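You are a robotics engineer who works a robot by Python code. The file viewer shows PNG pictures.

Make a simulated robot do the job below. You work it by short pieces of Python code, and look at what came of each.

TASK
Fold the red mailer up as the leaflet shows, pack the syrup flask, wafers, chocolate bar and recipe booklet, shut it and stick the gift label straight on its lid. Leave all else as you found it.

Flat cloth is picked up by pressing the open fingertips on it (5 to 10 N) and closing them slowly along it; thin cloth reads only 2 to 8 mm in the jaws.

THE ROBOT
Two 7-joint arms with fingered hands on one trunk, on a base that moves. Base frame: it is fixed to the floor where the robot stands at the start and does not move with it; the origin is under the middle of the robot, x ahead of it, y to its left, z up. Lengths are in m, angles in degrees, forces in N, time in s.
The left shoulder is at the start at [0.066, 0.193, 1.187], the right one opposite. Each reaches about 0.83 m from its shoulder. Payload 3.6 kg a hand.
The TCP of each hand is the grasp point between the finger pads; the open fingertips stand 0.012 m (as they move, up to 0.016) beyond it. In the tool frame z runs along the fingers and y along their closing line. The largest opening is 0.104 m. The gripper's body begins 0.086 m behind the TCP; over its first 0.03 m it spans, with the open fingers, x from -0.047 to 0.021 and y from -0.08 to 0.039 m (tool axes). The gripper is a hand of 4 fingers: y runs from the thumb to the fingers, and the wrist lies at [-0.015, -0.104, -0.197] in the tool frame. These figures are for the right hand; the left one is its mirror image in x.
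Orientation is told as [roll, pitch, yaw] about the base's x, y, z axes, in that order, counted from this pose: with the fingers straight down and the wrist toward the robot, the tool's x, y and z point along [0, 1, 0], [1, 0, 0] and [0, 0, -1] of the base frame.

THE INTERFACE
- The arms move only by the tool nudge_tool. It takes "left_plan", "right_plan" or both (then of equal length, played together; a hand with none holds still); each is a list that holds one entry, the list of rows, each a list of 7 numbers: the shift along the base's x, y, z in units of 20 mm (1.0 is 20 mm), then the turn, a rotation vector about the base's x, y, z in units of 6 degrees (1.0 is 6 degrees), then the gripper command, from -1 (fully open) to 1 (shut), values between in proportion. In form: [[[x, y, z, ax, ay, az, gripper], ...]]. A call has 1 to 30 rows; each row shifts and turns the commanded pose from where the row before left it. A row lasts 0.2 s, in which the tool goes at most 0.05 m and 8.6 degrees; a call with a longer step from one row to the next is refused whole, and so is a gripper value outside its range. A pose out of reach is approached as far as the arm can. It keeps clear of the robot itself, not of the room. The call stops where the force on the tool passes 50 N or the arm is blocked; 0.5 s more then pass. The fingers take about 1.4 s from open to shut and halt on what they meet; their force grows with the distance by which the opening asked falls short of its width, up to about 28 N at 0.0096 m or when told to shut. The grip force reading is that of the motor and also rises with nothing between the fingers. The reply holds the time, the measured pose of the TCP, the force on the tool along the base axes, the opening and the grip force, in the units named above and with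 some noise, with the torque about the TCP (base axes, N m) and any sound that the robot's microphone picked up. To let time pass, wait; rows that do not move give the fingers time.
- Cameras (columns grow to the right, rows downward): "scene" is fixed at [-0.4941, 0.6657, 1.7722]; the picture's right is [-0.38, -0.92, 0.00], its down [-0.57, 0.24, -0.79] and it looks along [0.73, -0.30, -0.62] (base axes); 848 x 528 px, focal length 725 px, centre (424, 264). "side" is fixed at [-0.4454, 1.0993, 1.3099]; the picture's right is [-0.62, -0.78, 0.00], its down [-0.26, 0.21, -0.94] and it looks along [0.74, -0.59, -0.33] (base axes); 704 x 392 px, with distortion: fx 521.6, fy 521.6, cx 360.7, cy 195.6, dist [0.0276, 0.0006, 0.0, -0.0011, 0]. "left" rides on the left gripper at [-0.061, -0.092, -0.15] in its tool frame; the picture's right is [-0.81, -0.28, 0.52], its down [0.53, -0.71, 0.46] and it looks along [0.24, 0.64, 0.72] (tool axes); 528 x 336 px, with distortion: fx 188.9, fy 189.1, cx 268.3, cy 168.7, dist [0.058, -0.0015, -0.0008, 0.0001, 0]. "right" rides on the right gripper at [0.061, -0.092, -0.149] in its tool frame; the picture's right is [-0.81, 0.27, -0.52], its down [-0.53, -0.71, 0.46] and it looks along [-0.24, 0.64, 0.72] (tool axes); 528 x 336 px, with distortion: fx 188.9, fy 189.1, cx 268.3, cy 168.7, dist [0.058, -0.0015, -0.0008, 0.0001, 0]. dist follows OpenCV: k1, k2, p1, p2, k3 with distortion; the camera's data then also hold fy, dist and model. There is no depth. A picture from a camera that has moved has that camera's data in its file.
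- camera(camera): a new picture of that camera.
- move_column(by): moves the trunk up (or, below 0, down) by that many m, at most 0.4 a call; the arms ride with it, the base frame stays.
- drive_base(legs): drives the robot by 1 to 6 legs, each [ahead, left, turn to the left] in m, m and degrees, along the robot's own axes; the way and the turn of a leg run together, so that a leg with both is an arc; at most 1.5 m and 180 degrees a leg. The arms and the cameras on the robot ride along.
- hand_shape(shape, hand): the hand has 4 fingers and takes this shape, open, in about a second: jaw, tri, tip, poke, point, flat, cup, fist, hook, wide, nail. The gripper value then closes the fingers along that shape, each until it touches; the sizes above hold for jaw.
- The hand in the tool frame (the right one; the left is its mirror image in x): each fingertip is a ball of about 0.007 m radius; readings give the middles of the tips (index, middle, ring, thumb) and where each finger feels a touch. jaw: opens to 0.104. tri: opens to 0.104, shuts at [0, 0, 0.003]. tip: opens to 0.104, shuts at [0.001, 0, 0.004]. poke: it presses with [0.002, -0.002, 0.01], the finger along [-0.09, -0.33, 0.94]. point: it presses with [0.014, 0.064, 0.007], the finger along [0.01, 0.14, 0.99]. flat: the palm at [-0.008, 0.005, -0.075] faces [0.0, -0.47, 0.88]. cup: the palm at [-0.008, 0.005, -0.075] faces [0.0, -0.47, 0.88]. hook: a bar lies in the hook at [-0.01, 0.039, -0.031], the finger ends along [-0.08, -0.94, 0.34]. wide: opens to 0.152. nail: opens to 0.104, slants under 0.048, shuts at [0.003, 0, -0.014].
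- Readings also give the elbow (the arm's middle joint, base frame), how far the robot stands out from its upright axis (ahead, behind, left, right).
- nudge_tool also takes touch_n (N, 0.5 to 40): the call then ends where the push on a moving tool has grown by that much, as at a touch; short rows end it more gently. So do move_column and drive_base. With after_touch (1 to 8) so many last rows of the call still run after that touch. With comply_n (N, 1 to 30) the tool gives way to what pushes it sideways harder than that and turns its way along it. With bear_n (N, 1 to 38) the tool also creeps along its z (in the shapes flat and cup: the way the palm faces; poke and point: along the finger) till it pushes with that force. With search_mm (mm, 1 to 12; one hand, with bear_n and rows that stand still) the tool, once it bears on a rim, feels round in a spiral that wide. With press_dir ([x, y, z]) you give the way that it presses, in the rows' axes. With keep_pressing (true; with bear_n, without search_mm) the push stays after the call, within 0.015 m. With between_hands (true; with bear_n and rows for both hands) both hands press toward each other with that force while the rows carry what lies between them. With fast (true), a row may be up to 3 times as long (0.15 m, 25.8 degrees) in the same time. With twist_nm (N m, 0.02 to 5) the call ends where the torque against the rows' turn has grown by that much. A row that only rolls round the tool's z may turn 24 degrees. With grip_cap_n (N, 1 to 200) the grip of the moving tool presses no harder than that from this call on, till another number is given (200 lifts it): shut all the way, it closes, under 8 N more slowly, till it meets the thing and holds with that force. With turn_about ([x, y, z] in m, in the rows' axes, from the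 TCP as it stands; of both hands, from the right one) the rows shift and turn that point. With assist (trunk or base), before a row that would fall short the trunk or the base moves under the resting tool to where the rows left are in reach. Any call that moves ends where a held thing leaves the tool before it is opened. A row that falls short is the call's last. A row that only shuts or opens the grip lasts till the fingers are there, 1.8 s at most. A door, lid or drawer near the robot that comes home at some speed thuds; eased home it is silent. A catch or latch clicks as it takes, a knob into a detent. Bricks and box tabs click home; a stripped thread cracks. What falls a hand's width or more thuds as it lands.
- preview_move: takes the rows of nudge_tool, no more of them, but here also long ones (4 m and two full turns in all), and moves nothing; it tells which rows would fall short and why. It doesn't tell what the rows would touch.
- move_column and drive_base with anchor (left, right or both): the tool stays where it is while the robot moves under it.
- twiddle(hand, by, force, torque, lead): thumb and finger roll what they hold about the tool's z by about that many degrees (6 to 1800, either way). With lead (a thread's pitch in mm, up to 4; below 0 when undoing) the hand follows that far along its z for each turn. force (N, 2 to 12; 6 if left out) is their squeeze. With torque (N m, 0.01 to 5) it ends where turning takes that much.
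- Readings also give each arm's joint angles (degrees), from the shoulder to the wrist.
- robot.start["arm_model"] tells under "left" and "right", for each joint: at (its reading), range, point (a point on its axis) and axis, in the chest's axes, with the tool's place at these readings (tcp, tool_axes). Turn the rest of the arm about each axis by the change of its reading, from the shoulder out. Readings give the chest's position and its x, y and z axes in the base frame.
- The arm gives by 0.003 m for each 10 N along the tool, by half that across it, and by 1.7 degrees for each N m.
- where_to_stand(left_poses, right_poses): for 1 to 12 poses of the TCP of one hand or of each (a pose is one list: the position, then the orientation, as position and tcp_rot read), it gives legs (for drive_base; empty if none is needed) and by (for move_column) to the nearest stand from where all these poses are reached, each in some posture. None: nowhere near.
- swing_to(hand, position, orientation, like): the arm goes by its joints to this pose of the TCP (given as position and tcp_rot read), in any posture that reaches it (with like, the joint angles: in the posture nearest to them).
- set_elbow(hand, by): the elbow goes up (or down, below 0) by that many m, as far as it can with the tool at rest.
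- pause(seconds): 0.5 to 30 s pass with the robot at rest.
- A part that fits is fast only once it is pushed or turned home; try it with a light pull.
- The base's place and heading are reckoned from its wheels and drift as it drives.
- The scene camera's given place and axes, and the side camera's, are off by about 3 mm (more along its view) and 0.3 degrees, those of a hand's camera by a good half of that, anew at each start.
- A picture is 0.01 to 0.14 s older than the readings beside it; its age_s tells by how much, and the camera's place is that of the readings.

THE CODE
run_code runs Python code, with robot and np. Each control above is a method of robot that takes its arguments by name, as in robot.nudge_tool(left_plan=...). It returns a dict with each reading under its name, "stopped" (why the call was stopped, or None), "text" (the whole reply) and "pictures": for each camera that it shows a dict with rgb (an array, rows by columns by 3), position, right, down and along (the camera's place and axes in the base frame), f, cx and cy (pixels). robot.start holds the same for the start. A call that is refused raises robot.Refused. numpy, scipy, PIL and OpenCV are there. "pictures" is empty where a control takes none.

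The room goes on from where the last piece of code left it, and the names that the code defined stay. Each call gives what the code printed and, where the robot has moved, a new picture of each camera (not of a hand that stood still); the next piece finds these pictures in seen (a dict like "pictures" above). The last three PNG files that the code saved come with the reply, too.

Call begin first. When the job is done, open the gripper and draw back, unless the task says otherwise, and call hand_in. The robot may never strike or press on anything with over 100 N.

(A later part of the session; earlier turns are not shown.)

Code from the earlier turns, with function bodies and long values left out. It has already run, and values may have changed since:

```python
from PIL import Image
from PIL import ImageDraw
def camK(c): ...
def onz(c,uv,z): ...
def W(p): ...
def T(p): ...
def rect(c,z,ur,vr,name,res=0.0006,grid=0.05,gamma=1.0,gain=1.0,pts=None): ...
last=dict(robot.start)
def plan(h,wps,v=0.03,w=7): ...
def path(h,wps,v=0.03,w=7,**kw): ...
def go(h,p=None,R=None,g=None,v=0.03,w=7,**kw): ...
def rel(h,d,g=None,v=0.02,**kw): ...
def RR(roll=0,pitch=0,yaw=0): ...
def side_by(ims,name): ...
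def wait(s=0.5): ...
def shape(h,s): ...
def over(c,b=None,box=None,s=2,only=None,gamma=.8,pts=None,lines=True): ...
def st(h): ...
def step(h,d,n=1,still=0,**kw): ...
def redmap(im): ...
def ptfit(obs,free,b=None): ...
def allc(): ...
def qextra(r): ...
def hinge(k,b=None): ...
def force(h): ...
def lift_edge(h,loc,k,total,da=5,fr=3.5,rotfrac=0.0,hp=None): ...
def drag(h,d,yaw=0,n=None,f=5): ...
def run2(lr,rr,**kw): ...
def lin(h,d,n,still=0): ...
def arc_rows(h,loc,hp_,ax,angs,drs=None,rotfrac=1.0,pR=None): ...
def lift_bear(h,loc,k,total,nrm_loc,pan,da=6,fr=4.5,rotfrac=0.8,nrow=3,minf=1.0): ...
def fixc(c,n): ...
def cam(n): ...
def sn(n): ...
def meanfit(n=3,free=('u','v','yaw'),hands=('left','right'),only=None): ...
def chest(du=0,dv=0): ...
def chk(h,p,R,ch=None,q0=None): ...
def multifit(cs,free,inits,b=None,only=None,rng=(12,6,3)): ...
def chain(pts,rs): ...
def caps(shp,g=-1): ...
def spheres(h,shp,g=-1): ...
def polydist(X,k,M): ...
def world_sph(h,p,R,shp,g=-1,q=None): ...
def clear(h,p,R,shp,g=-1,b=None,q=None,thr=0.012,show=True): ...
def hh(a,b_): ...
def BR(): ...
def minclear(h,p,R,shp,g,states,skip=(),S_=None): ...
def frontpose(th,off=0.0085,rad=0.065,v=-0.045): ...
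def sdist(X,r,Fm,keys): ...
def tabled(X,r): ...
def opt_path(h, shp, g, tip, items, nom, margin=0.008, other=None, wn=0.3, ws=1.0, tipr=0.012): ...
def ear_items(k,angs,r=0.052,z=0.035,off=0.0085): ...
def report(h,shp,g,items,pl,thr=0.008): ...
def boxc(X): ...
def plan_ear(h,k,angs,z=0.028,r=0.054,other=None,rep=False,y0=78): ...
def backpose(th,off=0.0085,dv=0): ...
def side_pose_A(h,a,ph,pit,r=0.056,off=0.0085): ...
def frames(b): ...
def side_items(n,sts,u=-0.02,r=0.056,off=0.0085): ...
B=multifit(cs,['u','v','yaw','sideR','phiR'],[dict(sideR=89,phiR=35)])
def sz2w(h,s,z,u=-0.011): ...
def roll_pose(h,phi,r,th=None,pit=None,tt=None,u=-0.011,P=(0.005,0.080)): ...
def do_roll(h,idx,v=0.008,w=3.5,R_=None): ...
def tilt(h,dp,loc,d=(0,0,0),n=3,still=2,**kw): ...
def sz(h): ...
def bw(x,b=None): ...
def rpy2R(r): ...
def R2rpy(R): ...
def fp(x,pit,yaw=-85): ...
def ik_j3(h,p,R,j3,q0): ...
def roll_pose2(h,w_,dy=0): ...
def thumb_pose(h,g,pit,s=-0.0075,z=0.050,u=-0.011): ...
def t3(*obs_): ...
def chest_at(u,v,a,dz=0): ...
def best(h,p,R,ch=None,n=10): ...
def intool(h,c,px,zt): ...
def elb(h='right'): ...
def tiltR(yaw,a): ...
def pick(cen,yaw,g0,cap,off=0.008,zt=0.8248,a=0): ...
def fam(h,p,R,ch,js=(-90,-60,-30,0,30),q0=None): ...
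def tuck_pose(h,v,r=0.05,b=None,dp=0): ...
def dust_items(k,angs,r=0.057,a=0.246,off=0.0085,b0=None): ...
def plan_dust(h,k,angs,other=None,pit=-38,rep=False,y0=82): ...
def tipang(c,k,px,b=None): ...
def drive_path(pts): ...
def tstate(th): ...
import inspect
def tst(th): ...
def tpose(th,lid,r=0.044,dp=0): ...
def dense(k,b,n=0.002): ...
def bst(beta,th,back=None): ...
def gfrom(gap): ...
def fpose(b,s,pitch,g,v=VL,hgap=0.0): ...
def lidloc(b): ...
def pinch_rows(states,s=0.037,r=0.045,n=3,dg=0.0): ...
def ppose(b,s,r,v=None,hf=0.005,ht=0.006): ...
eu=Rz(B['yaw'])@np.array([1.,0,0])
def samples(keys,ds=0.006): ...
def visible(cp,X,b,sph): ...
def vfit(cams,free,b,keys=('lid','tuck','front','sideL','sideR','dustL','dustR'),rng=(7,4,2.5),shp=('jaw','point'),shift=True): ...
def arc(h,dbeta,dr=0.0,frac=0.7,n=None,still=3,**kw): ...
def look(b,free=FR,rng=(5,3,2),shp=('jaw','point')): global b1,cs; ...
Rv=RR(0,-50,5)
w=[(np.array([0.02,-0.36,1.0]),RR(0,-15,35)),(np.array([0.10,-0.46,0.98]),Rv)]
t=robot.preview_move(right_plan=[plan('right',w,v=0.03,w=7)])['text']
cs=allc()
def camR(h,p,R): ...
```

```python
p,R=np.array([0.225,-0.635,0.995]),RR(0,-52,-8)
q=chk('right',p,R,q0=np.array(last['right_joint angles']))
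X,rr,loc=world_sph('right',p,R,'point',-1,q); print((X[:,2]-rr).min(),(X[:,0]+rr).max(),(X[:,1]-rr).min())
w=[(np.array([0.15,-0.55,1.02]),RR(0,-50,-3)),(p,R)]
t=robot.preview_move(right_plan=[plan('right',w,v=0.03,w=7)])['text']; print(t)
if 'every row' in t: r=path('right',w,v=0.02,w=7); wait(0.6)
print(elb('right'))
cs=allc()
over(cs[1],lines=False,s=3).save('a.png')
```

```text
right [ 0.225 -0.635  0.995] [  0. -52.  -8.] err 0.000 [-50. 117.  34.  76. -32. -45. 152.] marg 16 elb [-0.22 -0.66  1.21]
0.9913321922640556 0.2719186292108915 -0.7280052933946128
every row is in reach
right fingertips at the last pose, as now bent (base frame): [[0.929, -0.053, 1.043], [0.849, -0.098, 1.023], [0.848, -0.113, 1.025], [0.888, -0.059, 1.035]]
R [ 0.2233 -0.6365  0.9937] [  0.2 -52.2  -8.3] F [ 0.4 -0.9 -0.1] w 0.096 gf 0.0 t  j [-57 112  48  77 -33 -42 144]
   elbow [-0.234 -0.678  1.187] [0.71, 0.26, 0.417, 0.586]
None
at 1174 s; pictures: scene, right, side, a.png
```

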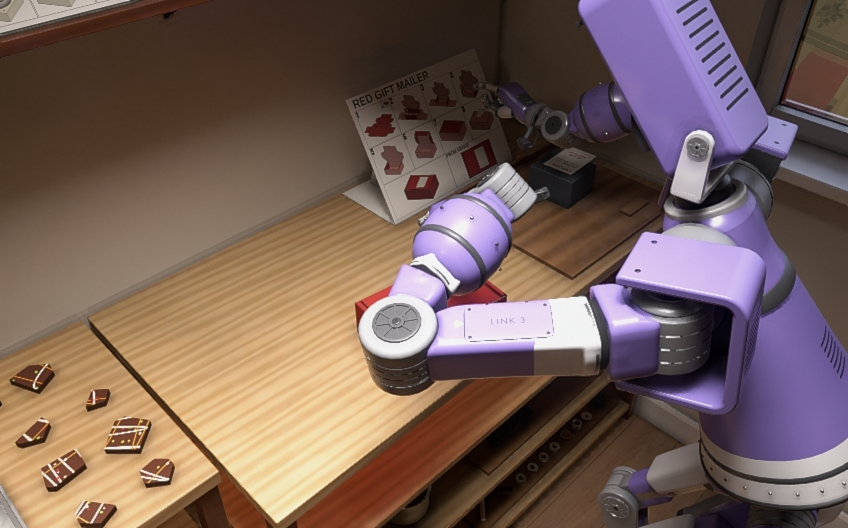

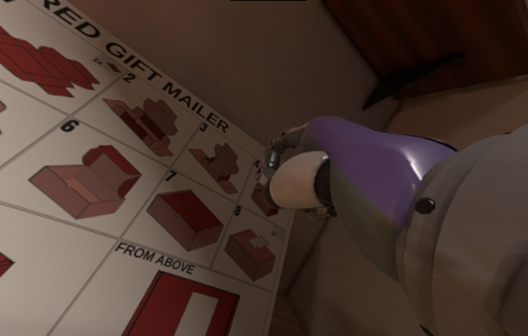

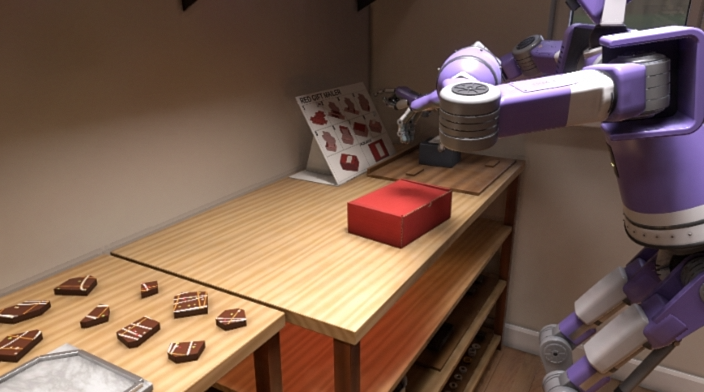

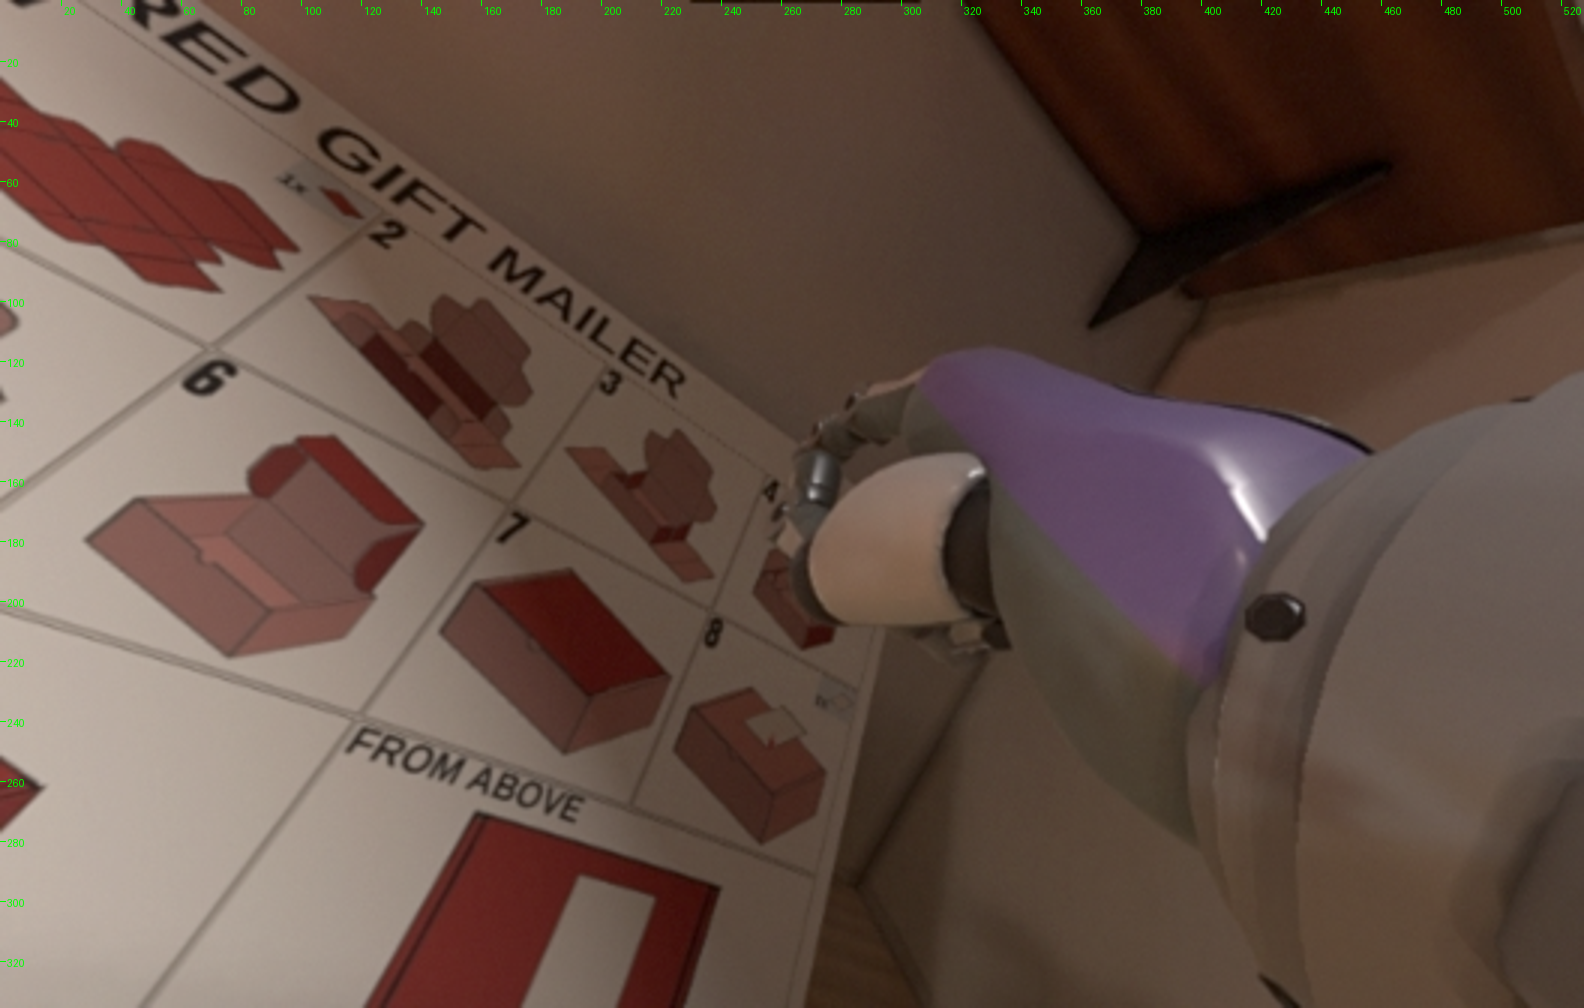

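```python
cA=cs[1]
p,R=np.array([0.205,-0.635,0.945]),RR(0,-32,-8)
X,rr,loc=world_sph('right',p,R,'point',-1); print((X[:,2]-rr).min(),(X[:,0]+rr).max())
m=(X[:,0]<0.13); print('over dispenser min z',(X[m,2]-rr[m]).min())
w=[(p,R)]
t=robot.preview_move(right_plan=[plan('right',w,v=0.03,w=7)])['text']; print(t)
if 'every row' in t: r=path('right',w,v=0.015,w=5); wait(0.6)
cs=allc()
over(cs[1],lines=False,s=4,box=(40,100,340,336),gamma=.7).save('a.png')
```

```text
0.9645599542439364 0.2657006775130502
over dispenser min z 0.9945690009694429
every row is in reach
right fingertips at the last pose, as now bent (base frame): [[0.925, -0.056, 0.978], [0.845, -0.1, 0.99], [0.844, -0.116, 0.993], [0.885, -0.062, 0.984]]
R [ 0.2052 -0.6325  0.9453] [  0.2 -32.2  -8. ] F [-0.1  0.7  0.3] w 0.096 gf 0.0 t  j [-46 116  35  76  -6 -26 128]
at 1176 s; pictures: scene, right, side, a.png
```

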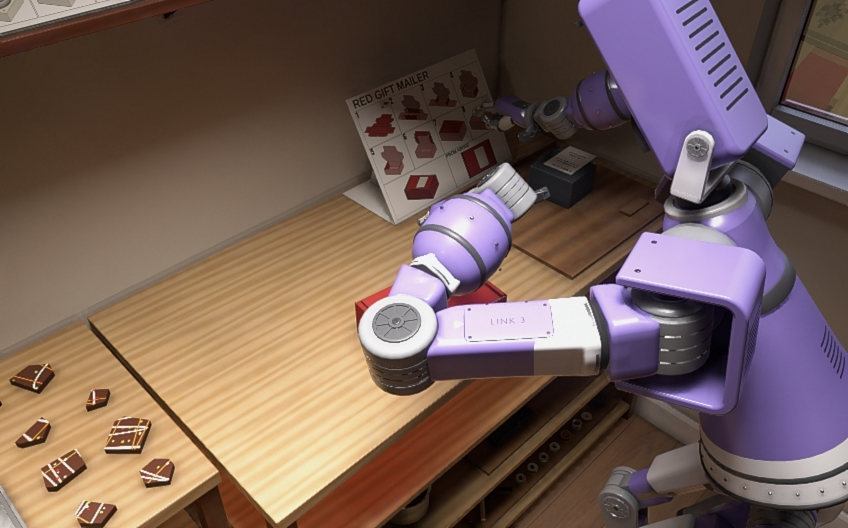

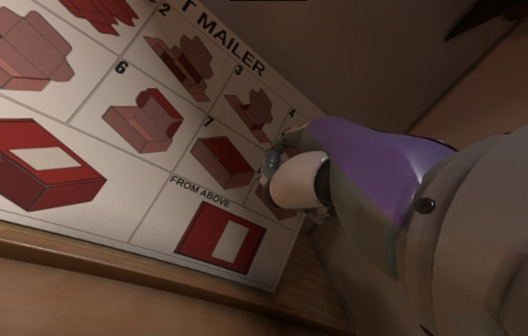

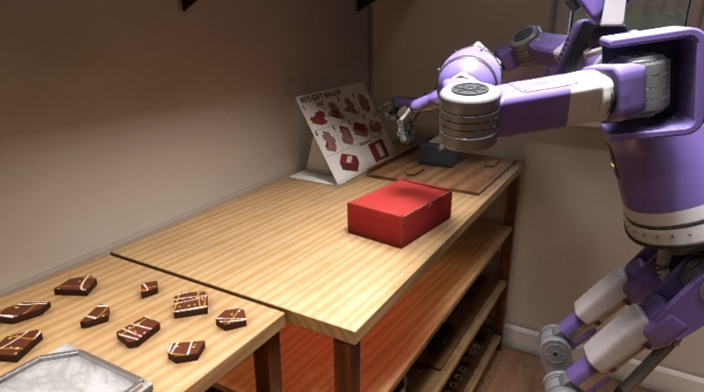

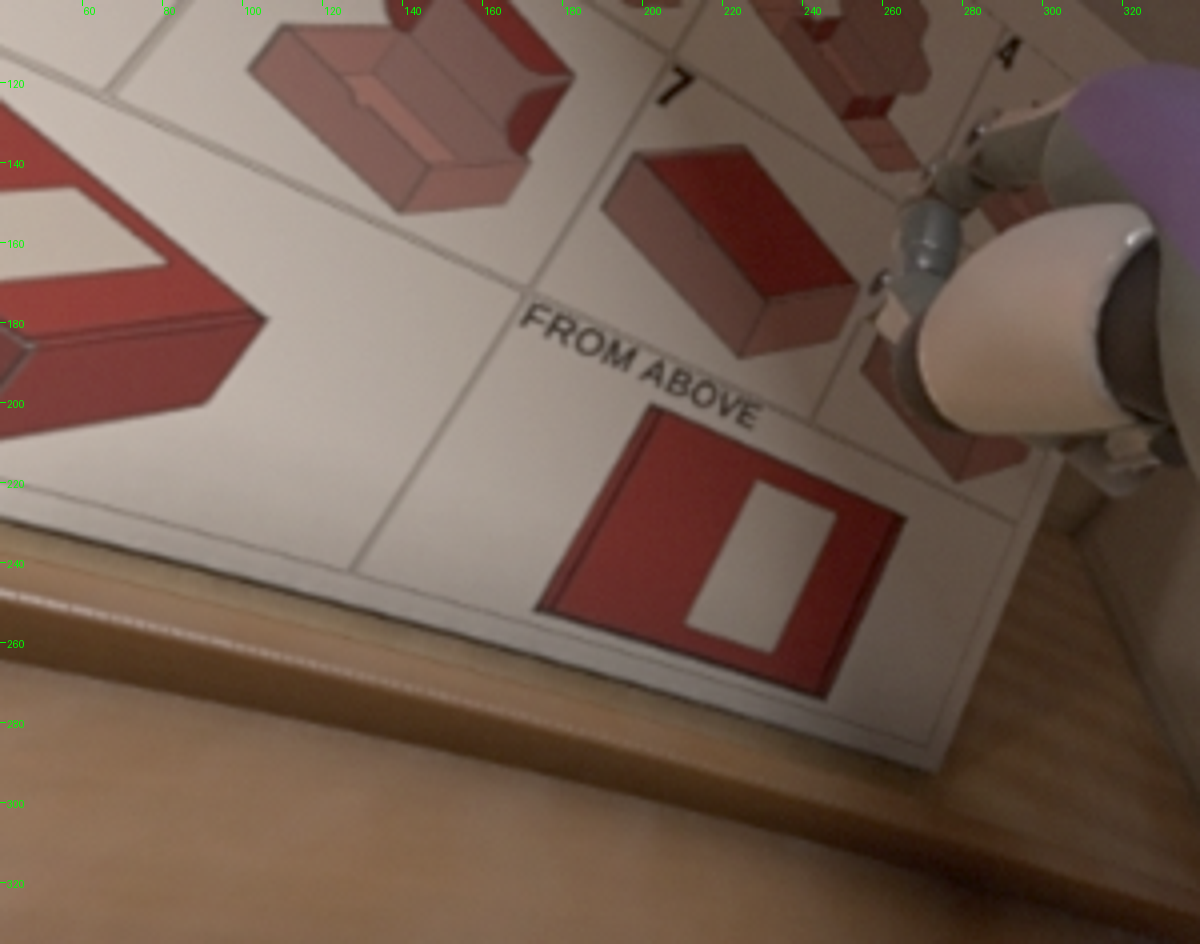

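```python
import cv2
c=cs[1]; K,d,Rc,pc=camK(c)
def px(x,y): return np.array([40+x/4-.5,100+y/4-.5])
def und(P): return cv2.undistortPoints(np.array(P,float).reshape(-1,1,2),K,np.array(d,float)).reshape(-1,2)
box=[px(651,403),px(907,519),px(826,700),px(533,610)]
lab=[px(757,479),px(838,514),px(773,654),px(686,624)]
dst=np.array([[0.078,0.1195],[0.078,-0.1195],[-0.081,-0.1195],[-0.081,0.1195]])
Hm=cv2.getPerspectiveTransform(und(box).astype(np.float32),dst.astype(np.float32))
L=cv2.perspectiveTransform(und(lab).reshape(-1,1,2),Hm).reshape(-1,2); print(L.round(4),L.mean(0).round(4))
uu,vv=np.meshgrid(np.linspace(0.11,-0.11,880),np.linspace(0.15,-0.15,1200),indexing='ij')
n_=cv2.perspectiveTransform(np.stack([uu,vv],-1).reshape(-1,1,2),np.linalg.inv(Hm)).reshape(-1,2)
q,_=cv2.projectPoints(np.c_[n_,np.ones(len(n_))],np.zeros(3),np.zeros(3),K,np.array(d,float)); q=q.reshape(880,1200,2).astype(np.float32)
im=cv2.remap(c['rgb'],q[...,0],q[...,1],cv2.INTER_CUBIC); I=Image.fromarray((255*(im/255.)**.6).astype(np.uint8)); Dr=ImageDraw.Draw(I)
for v in np.arange(-0.14,0.141,0.02): x=(0.15-v)/0.3*1200; Dr.line([x,0,x,10],fill=(0,255,0)); Dr.text((x+2,10),'%.2f'%v,fill=(0,255,0))
for u in np.arange(-0.1,0.101,0.02): y=(0.11-u)/0.22*880; Dr.line([0,y,10,y],fill=(0,255,0)); Dr.text((12,y-4),'%.2f'%u,fill=(0,255,0))
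I.save('a.png')
```

```text
[[ 0.0579  0.0195]
 [ 0.0581 -0.0574]
 [-0.0608 -0.0585]
 [-0.0599  0.0172]] [-0.0012 -0.0198]
at 1176 s; pictures: a.png
```

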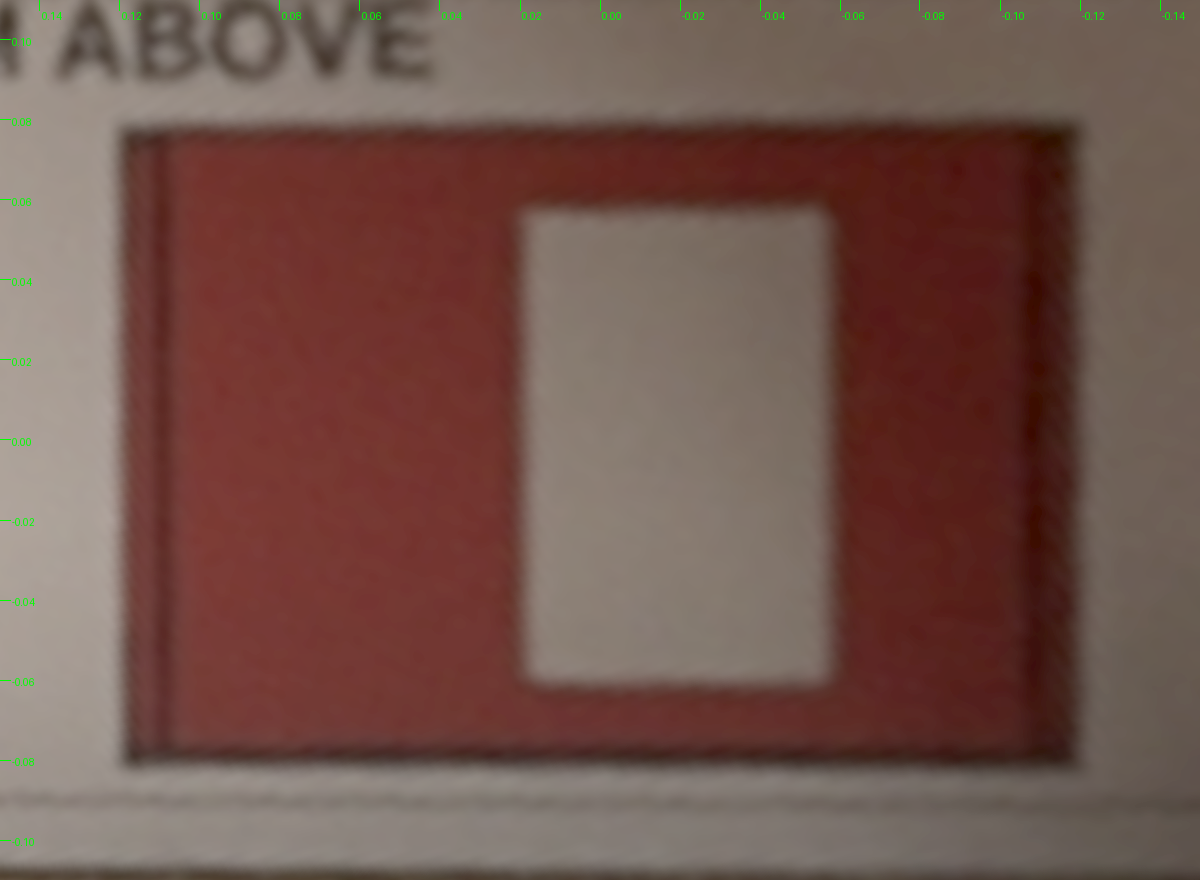

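```python
p,R=np.array([0.06,-0.80,0.97]),RR(0,-12,-5)
q=chk('right',p,R,q0=np.array(last['right_joint angles']))
X,rr,loc=world_sph('right',p,R,'point',-1,q); print((X[:,2]-rr).min(),(X[:,1]-rr).min(),[x.round(3) for x in camR('right',p,R)])
```

```text
right [ 0.06 -0.8   0.97] [ -0. -12.  -5.] err 0.000 [ -4.  77.  36.  75.  80. -44.  -2.] marg 62 elb [-0.37 -0.74  1.13]
0.9747044655391495 -0.8654309141703853 [array([-0.055, -0.729,  1.097]), array([ 0.752, -0.307, -0.571])]
at 1176 s; pictures: none, as the robot has not moved
```

```python
p1,R1=np.array([0.12,-0.66,0.99]),RR(0,-5,-25)
p2,R2=np.array([0.07,-0.80,0.96]),RR(0,-8,-12)
w=[(np.array([0.14,-0.64,1.0]),RR(0,-25,-10)),(p1,R1),(p2,R2)]
t=robot.preview_move(right_plan=[plan('right',w,v=0.03,w=7)])['text']; print(t)
r=path('right',w[:2],v=0.02,w=6); wait(0.6); elb('right'); cD1=cam('right')
r=go('right',p2,R2,v=0.015,w=5); wait(0.6); elb('right'); cs=allc(); cD2=cs[1]
side_by([over(cD1,lines=False,s=1.8,gamma=.7),over(cD2,lines=False,s=1.8,gamma=.7)],'a.png')
```

```text
every row is in reach
right fingertips at the last pose, as now bent (base frame): [[0.873, -0.263, 0.968], [0.802, -0.3, 1.015], [0.802, -0.315, 1.02], [0.838, -0.265, 0.99]]
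R [ 0.122  -0.6609  0.9892] [ -0.1  -4.8 -25.1] F [ 0.5 -0.   0.2] w 0.096 gf 0.1 t  j [-12 134  -7  84  86 -23  75]
   elbow [-0.232 -0.619  1.342] [0.62, 0.26, 0.417, 0.604]
R [ 0.0707 -0.799   0.9602] [ -0.1  -7.9 -11.7] F [ 0.5  0.1 -0.1] w 0.096 gf 0.0 t  j [ 16 103 -18  73 103 -22  11]
   elbow [-0.326 -0.727  1.242] [0.538, 0.26, 0.417, 0.722]
at 1183 s; pictures: scene, right, side, a.png
```

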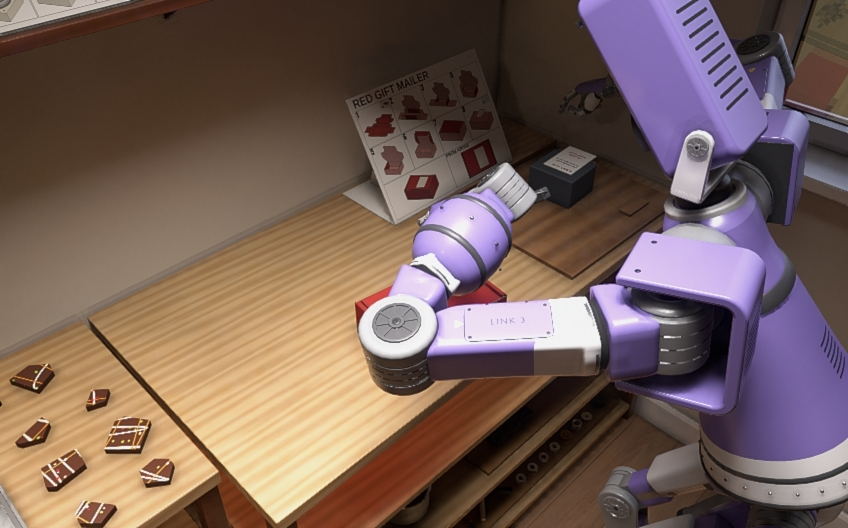

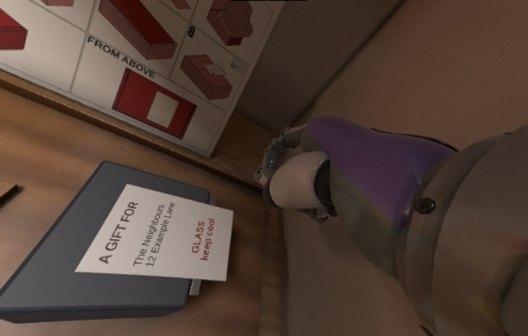

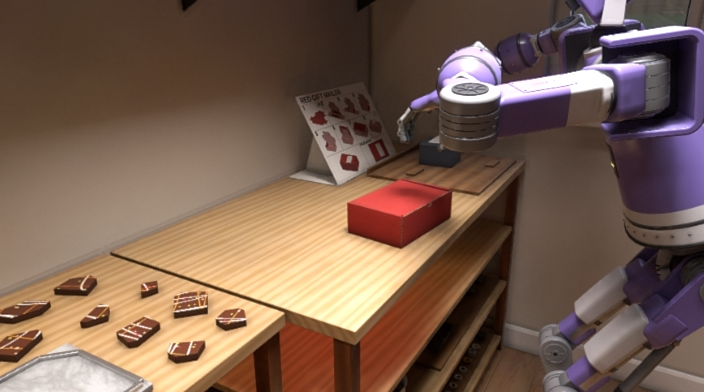

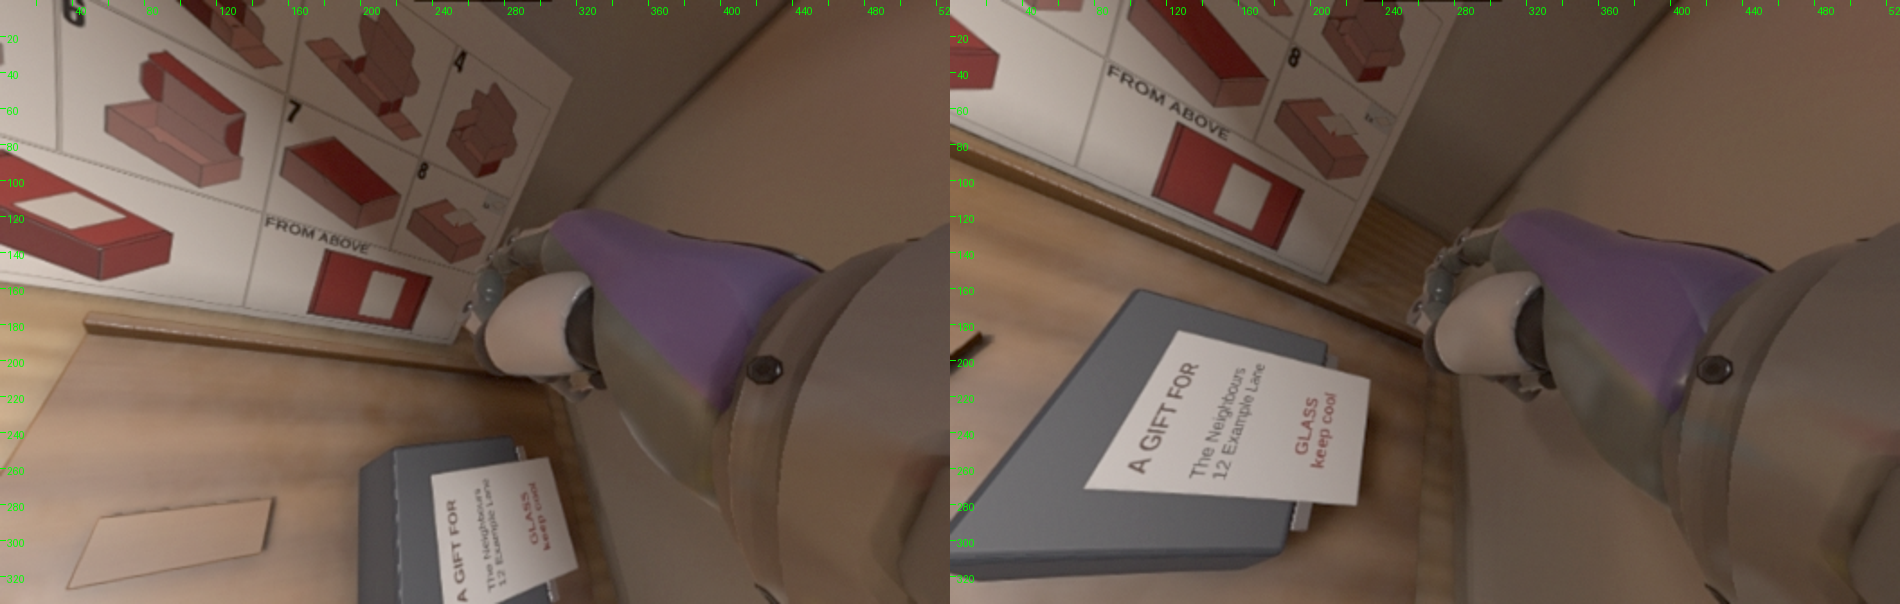

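```python
side_by([over(cD1,lines=False,s=6,gamma=.7,box=(190,230,335,336)),over(cD2,lines=False,s=5,gamma=.7,box=(60,150,250,330))],'a.png')
```

```text
at 1183 s; pictures: a.png
```

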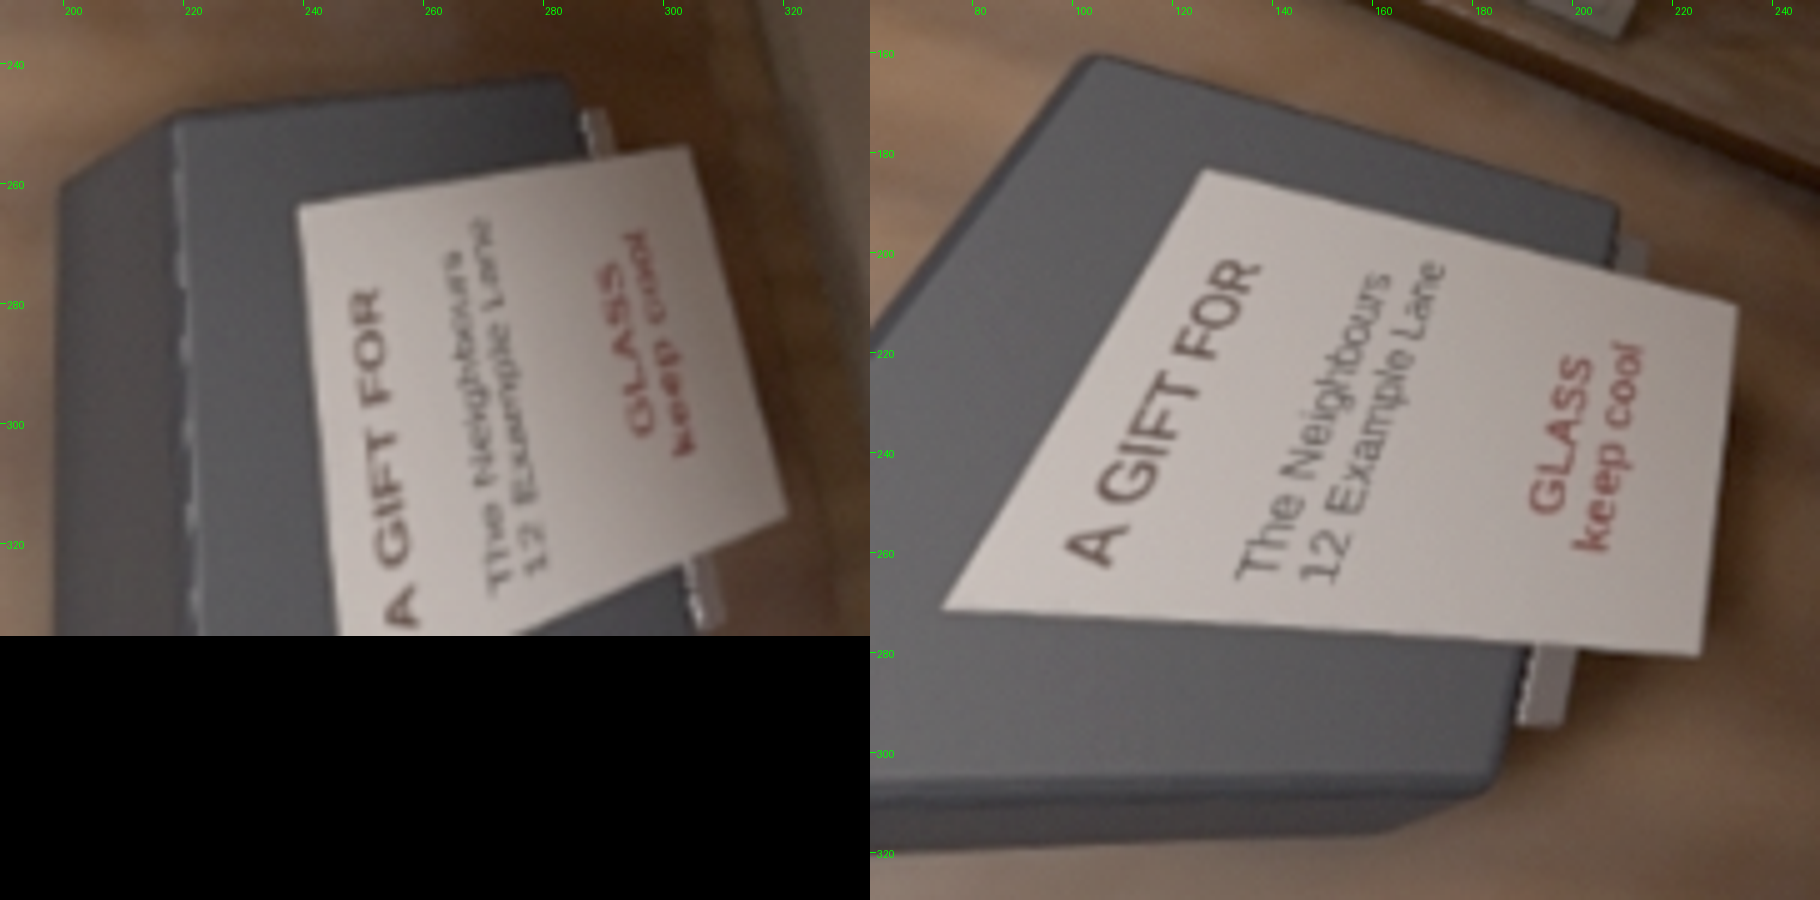

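```python
p1_=lambda x,y:(190+x/6-.5,230+y/6-.5); p2_=lambda x,y:(60+(x-870)/5-.5,150+y/5-.5)
for n,a,b_ in [('farL',(297,207),(1203,168)),('farR',(688,146),(1740,305)),('nearR',(788,515),(1701,656)),('bar far',(606,108),(1648,240)),('bar near',(724,624),(1563,726)),('G',(642,428),(1545,505))]:
    print(n,t3((cD1,p1_(*a)),(cD2,p2_(*b_))))
zl=0.888
for n,b_ in [('nearL',(941,609)),('farL',(1203,168)),('farR',(1740,305)),('nearR',(1701,656)),('bar near',(1563,726)),('bar near in',(1518,724)),('blk nearR',(1492,785)),('blk farR',(1620,207))]:
    print(n,T(onz(cD2,p2_(*b_),zl)).round(4))
rect(cD2,zl,(-0.05,0.15),(-0.9,-0.62),'a.png',res=0.00025,grid=0.02,gamma=.7)
```

```text
farL (array([ 0.0861, -0.6821,  0.888 ]), [np.float64(0.5), np.float64(0.7)])
farR (array([ 0.0945, -0.797 ,  0.8877]), [np.float64(0.4), np.float64(0.5)])
nearR (array([ 0.0181, -0.8027,  0.8872]), [np.float64(0.3), np.float64(0.4)])
bar far (array([ 0.1035, -0.7701,  0.8885]), [np.float64(0.1), np.float64(0.1)])
bar near (array([ 0.0043, -0.7793,  0.8851]), [np.float64(0.7), np.float64(1.0)])
G (array([ 0.0386, -0.7642,  0.8878]), [np.float64(0.5), np.float64(0.6)])
nearL [ 0.0102 -0.6881  0.888 ]
farL [ 0.0867 -0.6823  0.888 ]
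farR [ 0.0949 -0.7973  0.888 ]
nearR [ 0.0183 -0.8026  0.888 ]
bar near [ 0.0044 -0.7788  0.888 ]
bar near in [ 0.0039 -0.771   0.888 ]
blk nearR [-0.0045 -0.7695  0.888 ]
blk farR [ 0.1103 -0.7613  0.888 ]
at 1183 s; pictures: a.png
```

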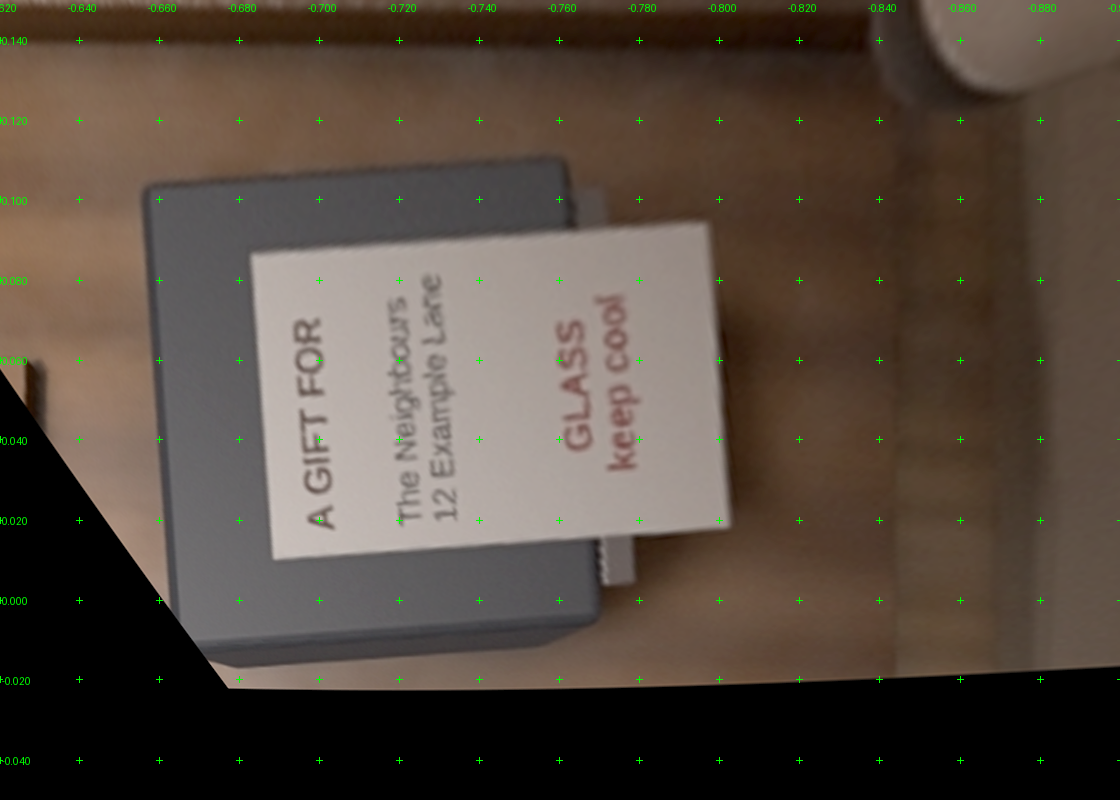

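```python
LBL=np.array([[0.0102,-0.6881,0.888],[0.0867,-0.6823,0.888],[0.0949,-0.7973,0.888],[0.0183,-0.8026,0.888]])
s=spheres('right','jaw',1)
# lowest envelope relative to thumb ball bottom, vs pitch and horizontal distance behind
for pitch in [-75,-65,-60,-55,-50,-45]:
    R=RR(0,pitch,0); X=(s[:,:3]-[0,-0.008,0.003])@R.T; lo=X[:,2]-s[:,3]+0.007
    print(pitch,[ (d,round(lo[X[:,0]>-d].min()*1000)) for d in [0.03,0.05,0.07,0.1,0.13,0.3]])
pk=np.array([0.028,-0.791,0.888])
for stand in [(-0.559,-0.269,15),(-0.59,-0.32,0),(-0.6,-0.42,0),(-0.62,-0.45,-10),(-0.62,-0.35,-20)]:
    print(stand)
    for pitch in [-68,-55]:
        best('right',pk,RR(0,pitch,4),ch=chest_at(*stand))
```

```text
-75 [(0.03, -8), (0.05, -11), (0.07, -20), (0.1, -20), (0.13, -23), (0.3, -77)]
-65 [(0.03, -4), (0.05, -4), (0.07, -9), (0.1, -9), (0.13, -9), (0.3, -38)]
-60 [(0.03, -1), (0.05, -1), (0.07, -3), (0.1, -3), (0.13, -3), (0.3, -19)]
-55 [(0.03, 0), (0.05, 0), (0.07, 0), (0.1, 0), (0.13, 0), (0.3, 0)]
-50 [(0.03, 0), (0.05, 0), (0.07, 0), (0.1, 0), (0.13, 0), (0.3, 0)]
-45 [(0.03, 0), (0.05, 0), (0.07, 0), (0.1, 0), (0.13, 0), (0.3, 0)]
(-0.559, -0.269, 15)
     r [12. 43. 29. 55. -1. 48. 47.] marg 53 elb [-0.41 -0.67  0.97]
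     r [ 29.  29.  59.  55. -55.  58.  71.] marg 52 elb [-0.37 -0.6   0.93]
     r [ 13.  71. -31.  55.  74.  66.  18.] marg 49 elb [-0.37 -0.72  1.07]
     r [  41.   25.   76.   55.  101.  -69. -104.] marg 46 elb [-0.33 -0.58  0.93]
     r [   7.   65.  -12.   55. -121.  -59. -158.] marg 13 elb [-0.39 -0.72  1.05]
     r [  25.   75.  -52.   55.  -96.  -71. -163.] marg 9 elb [-0.35 -0.72  1.09]
     r [  3.  47.  32.  68. -12.  31.  62.] marg 65 elb [-0.44 -0.69  0.99]
     r [  4.  84. -33.  68.  86.  58.  15.] marg 57 elb [-0.36 -0.74  1.14]
     r [ 19.  33.  52.  68. -62.  44.  88.] marg 56 elb [-0.41 -0.63  0.94]
     r [ 47.  22.  82.  68.  74. -72. -88.] marg 43 elb [-0.31 -0.56  0.93]
     r [ -11.   68.    9.   68. -126.  -40. -156.] marg 15 elb [-0.41 -0.73  1.08]
     r [  17.   86.  -49.   68.  -91.  -59. -165.] marg 7 elb [-0.35 -0.74  1.14]
(-0.59, -0.32, 0)
     r [ 62.  60. -71.  58.  73.  55.   8.] marg 55 elb [-0.41 -0.77  1.05]
     r [ 42.  50. -25.  57.  36.  41.  21.] marg 55 elb [-0.44 -0.75  0.99]
     r [ 39.  33.   9.  57. -18.  38.  49.] marg 55 elb [-0.44 -0.69  0.94]
     r [  62.    7.   72.   57.   78.  -70. -108.] marg 30 elb [-0.34 -0.58  0.95]
     r [  47.   55.  -41.   57. -129.  -45. -165.] marg 6 elb [-0.43 -0.76  1.01]
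     r [ 62.  67. -67.  69.  75.  36.   5.] marg 67 elb [-0.43 -0.8   1.08]
     r [ 39.  57. -24.  69.  36.  22.  24.] marg 67 elb [-0.46 -0.77  1.02]
     r [ 35.  40.   6.  69. -37.  22.  74.] marg 62 elb [-0.46 -0.72  0.96]
     r [ 68.   3.  78.  69.  53. -74. -96.] marg 25 elb [-0.31 -0.56  0.96]
     r [  40.   58.  -28.   69. -137.  -23. -161.] marg 11 elb [-0.46 -0.78  1.03]
(-0.6, -0.42, 0)
     r [ 36.  43. -21.  75.  46.  30.  -0.] marg 65 elb [-0.47 -0.82  0.96]
     r [ 58.  57. -66.  75.  84.  50. -15.] marg 65 elb [-0.42 -0.87  1.03]
     r [  73.  -12.   90.   75.   60.  -80. -113.] marg 10 elb [-0.31 -0.58  0.98]
     r [  34.   37.  -11.   75. -153.  -26. -169.] marg 3 elb [-0.47 -0.8   0.94]
     r [ 33.  42. -11.  85.  47.   7.  -4.] marg 59 elb [-0.48 -0.82  0.96]
     r [ 56.  63. -59.  85.  98.  32. -28.] marg 59 elb [-0.44 -0.88  1.05]
     r [ 32.  36.  -3.  85. -31.   5.  67.] marg 58 elb [-0.48 -0.8   0.94]
     r [  87.  -14.  103.   85.   33.  -84. -111.] marg 8 elb [-0.27 -0.57  1.03]
     r [  32.   40.   -8.   85. -153.   -5. -166.] marg 6 elb [-0.48 -0.82  0.95]
     r [-63. 128.  27.  85. -55. -66. 169.] marg 3 elb [-0.33 -0.86  1.17]
(-0.62, -0.45, -10)
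     r [ 70.  40. -73.  65.  80.  44. -15.] marg 62 elb [-0.44 -0.86  1.01]
     r [ 49.  23. -20.  65.  11.  24.  18.] marg 45 elb [-0.47 -0.79  0.93]
     r [  88.  -20.  108.   65.   41.  -82. -130.] marg 3 elb [-0.32 -0.62  1.04]
     r [  50.   26.  -25.   65. -158.  -25. -169.] marg 3 elb [-0.47 -0.8   0.94]
     r [ 71.  45. -70.  76.  99.  27. -34.] marg 64 elb [-0.45 -0.89  1.03]
     r [ 49.  28. -22.  76.  -4.   3.  38.] marg 51 elb [-0.48 -0.82  0.94]
     r [  50.   30.  -25.   76. -156.   -4. -168.] marg 3 elb [-0.48 -0.82  0.95]
     r [ 103.  -20.  124.   76.   16.  -80. -131.] marg 3 elb [-0.29 -0.62  1.1 ]
(-0.62, -0.35, -20)
     r [  78.    1.   60.   20.   80.  -60. -133.] marg 17 elb [-0.4  -0.68  1.01]
     r [ 79.  18. -67.  20.  38.  50.  27.] marg 17 elb [-0.41 -0.71  1.02]
     r [ 74.  14. -24.  20. -10.  48.  37.] marg 17 elb [-0.42 -0.7   1.  ]
     r [  84.   19.  -93.   20. -116.  -53. -156.] marg 15 elb [-0.41 -0.72  1.02]
     r [ 84.  32. -80.  46.  56.  28.  18.] marg 43 elb [-0.45 -0.77  1.04]
     r [ 67.  19. -23.  46. -37.  25.  65.] marg 42 elb [-0.45 -0.72  0.98]
     r [  65.    9.    5.   46.  104.  -34. -102.] marg 31 elb [-0.44 -0.68  0.97]
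     r [  82.   31.  -77.   46. -129.  -27. -161.] marg 11 elb [-0.45 -0.77  1.04]
     r [  84.  -12.   81.   46.   38.  -63. -114.] marg 11 elb [-0.36 -0.62  1.03]
at 1183 s; pictures: none, as the robot has not moved
```

```python
r=path('right',[(np.array([0.03,-0.62,1.0]),RR(0,-5,5)),(np.array([-0.08,-0.42,0.98]),RR(0,10,40))],v=0.03,w=6); elb('right')
shape('left','point')
r=go('left',np.array([-0.03,0.0,0.98]),RR(0,10,-50),v=0.025,w=6); wait(0.6)
cs=allc(); b1=vfit(cs,['u','v','yaw','back','lid','front'],B,keys=('lid','front','sideL','sideR','back'),shp=('point','point'),shift=False)
b2=vfit(cs[:2],['u','v','yaw'],b1,keys=('lid','front','sideL','sideR','back'),shp=('point','point'),shift=False)
side_by([over(cs[0],b2,s=1.8,only=['lid','front','sideL','sideR']),over(cs[1],b2,s=1.8,only=['lid','front','sideL','sideR'])],'a.png')
```

```text
R [-0.0825 -0.4204  0.9805] [-0.5  9.9 39.9] F [ 0.7  0.1 -0.9] w 0.096 gf 0.1 t  j [  5 134   0 128  97 -21  26]
   elbow [-0.28  -0.632  1.382] [0.517, 0.26, 0.418, 0.495]
point [[-0.0141, 0.0619, 0.0005], [0.0097, -0.0072, -0.0565], [0.0255, -0.0095, -0.0622], [-0.0187, 0.0318, -0.0264]] 0.0962
L [-0.0293  0.001   0.9803] [ -0.3  10.  -50.4] F [ 0.5  0.2 -0.2] w 0.0962 gf 0.0 t  j [108  37 -76  79  93 -74 -26]
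Traceback (most recent call last):
  File "code201", line 29, in vfit
    K,d,R,p=camK(c); Xt=Xs(b,loc); X=W(Xt); Y=(X-p)@R.T; q=proj(c,X)+off[ci]; t=proj(c,W(Xs(b,lt)))+off[ci]-q; t/=np.linalg.norm(t,axis=1)[:,None]+1e-9; n=np.c_[t[:,1],-t[:,0]]
                        ~~^^^^^^^
  File "code201", line 24, in Xs
    Fm=frames(b); M=np.array([Fm[k] for k in ks]); return np.einsum('nij,nj->ni',M,l)[:,:3]
  File "code85", line 8, in frames
    return _frames(b)
  File "code19", line 24, in frames
    if par: Fm[k]=Fm[par]@Hm(p,ax,b[k])
                          ~~^^^^^^^^^^^
TypeError: 'numpy.ndarray' object is not callable
at 1191 s; pictures: scene, right, left, side
```

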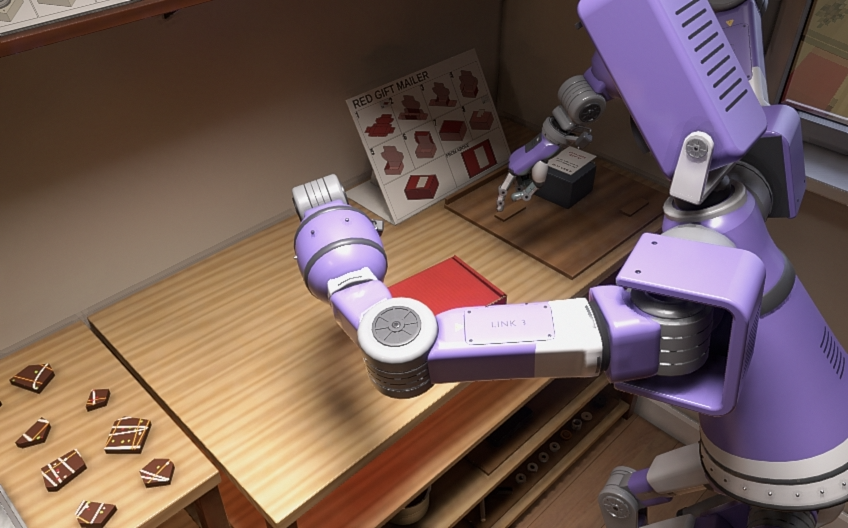

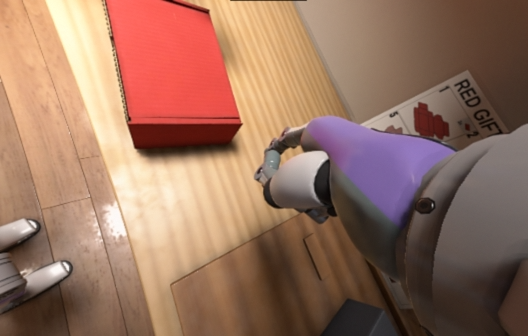

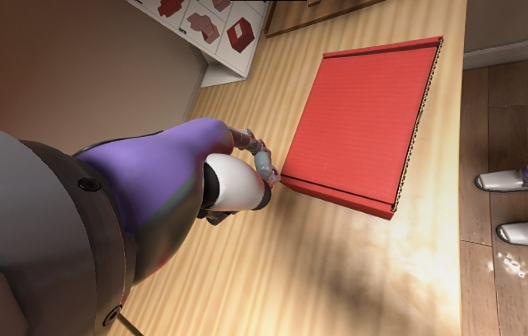

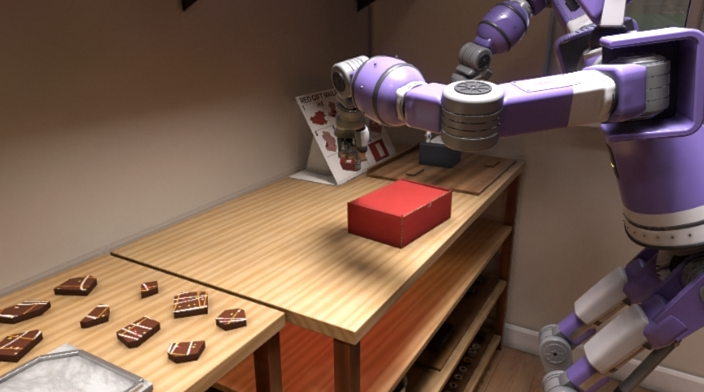

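```python
import linecache
src=''.join(linecache.getlines('code19')); i=src.find('def Hm'); print(src[i:i+400])
import types,builtins
used={}
def names(co):
    import dis
    o={i.argval for i in dis.get_instructions(co) if i.opname=='LOAD_GLOBAL'}
    for k_ in co.co_consts:
        if isinstance(k_,types.CodeType): o|=names(k_)
    return o
for k_,f_ in list(globals().items()):
    if isinstance(f_,types.FunctionType) and f_.__code__.co_filename.startswith('code'):
        for n_ in names(f_.__code__):
            if n_ in globals() and not callable(globals()[n_]) and not isinstance(globals()[n_],types.ModuleType): used.setdefault(n_,[]).append(k_)
for k_,v_ in used.items(): print(k_,type(globals()[k_]).__name__,v_[:6])
```

```text
 'back':('base',(.07
TH float64 ['setframe', 'base']
RT ndarray ['W', 'T', 'pose', 'st', 'rows_to', 'P6']
O ndarray ['W', 'T']
_R00 ndarray ['rpy2R', 'R2rpy']
last dict ['upd', 'pose', 'tips', 'st', 'base', 'fk']
G dict ['plan', 'run', 'prev', 'shape', 'touch', 'press']
robot Robot ['run', 'prev', 'swing', 'cam', 'drive_to', 'shape']
AM dict ['fk', 'ik', 'ik_j3']
S dict ['resid']
allv list ['resid']
feats list ['resid']
obs list ['resid']
seen dict ['sn']
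B dict ['bp', 'over', 'edgefit', 'ptfit', 'hinge', 'drag']
PAN dict ['polys', 'edgefit', 'hinge', 'polydist', 'opt_path', '_frames']
FIX dict ['fixc']
CC dict ['fixc']
BODY list ['caps']
MM tuple ['caps']
MR tuple ['caps']
MI tuple ['caps']
TB tuple ['caps']
CURL list ['caps']
ZT float ['clear', 'tabled']
UE float ['clear', 'tabled']
PT dict ['backpose', 'plan_ear', 'side_pose_A', 'fp', 'plan_dust']
TH_ ndarray ['frontpose']
ZB float ['boxc', '_frames', 'sz2w', 'bw']
Hm ndarray ['_frames']
ROLL list ['do_roll']
used dict ['walk']
lid0 float ['tstate', 'tst']
Bq dict ['tst']
VL float ['ppose', 'pinch_rows']
cs list ['look']
b1 dict ['look']
d ndarray ['und']
K ndarray ['und']
at 1191 s; pictures: none, as the robot has not moved
```

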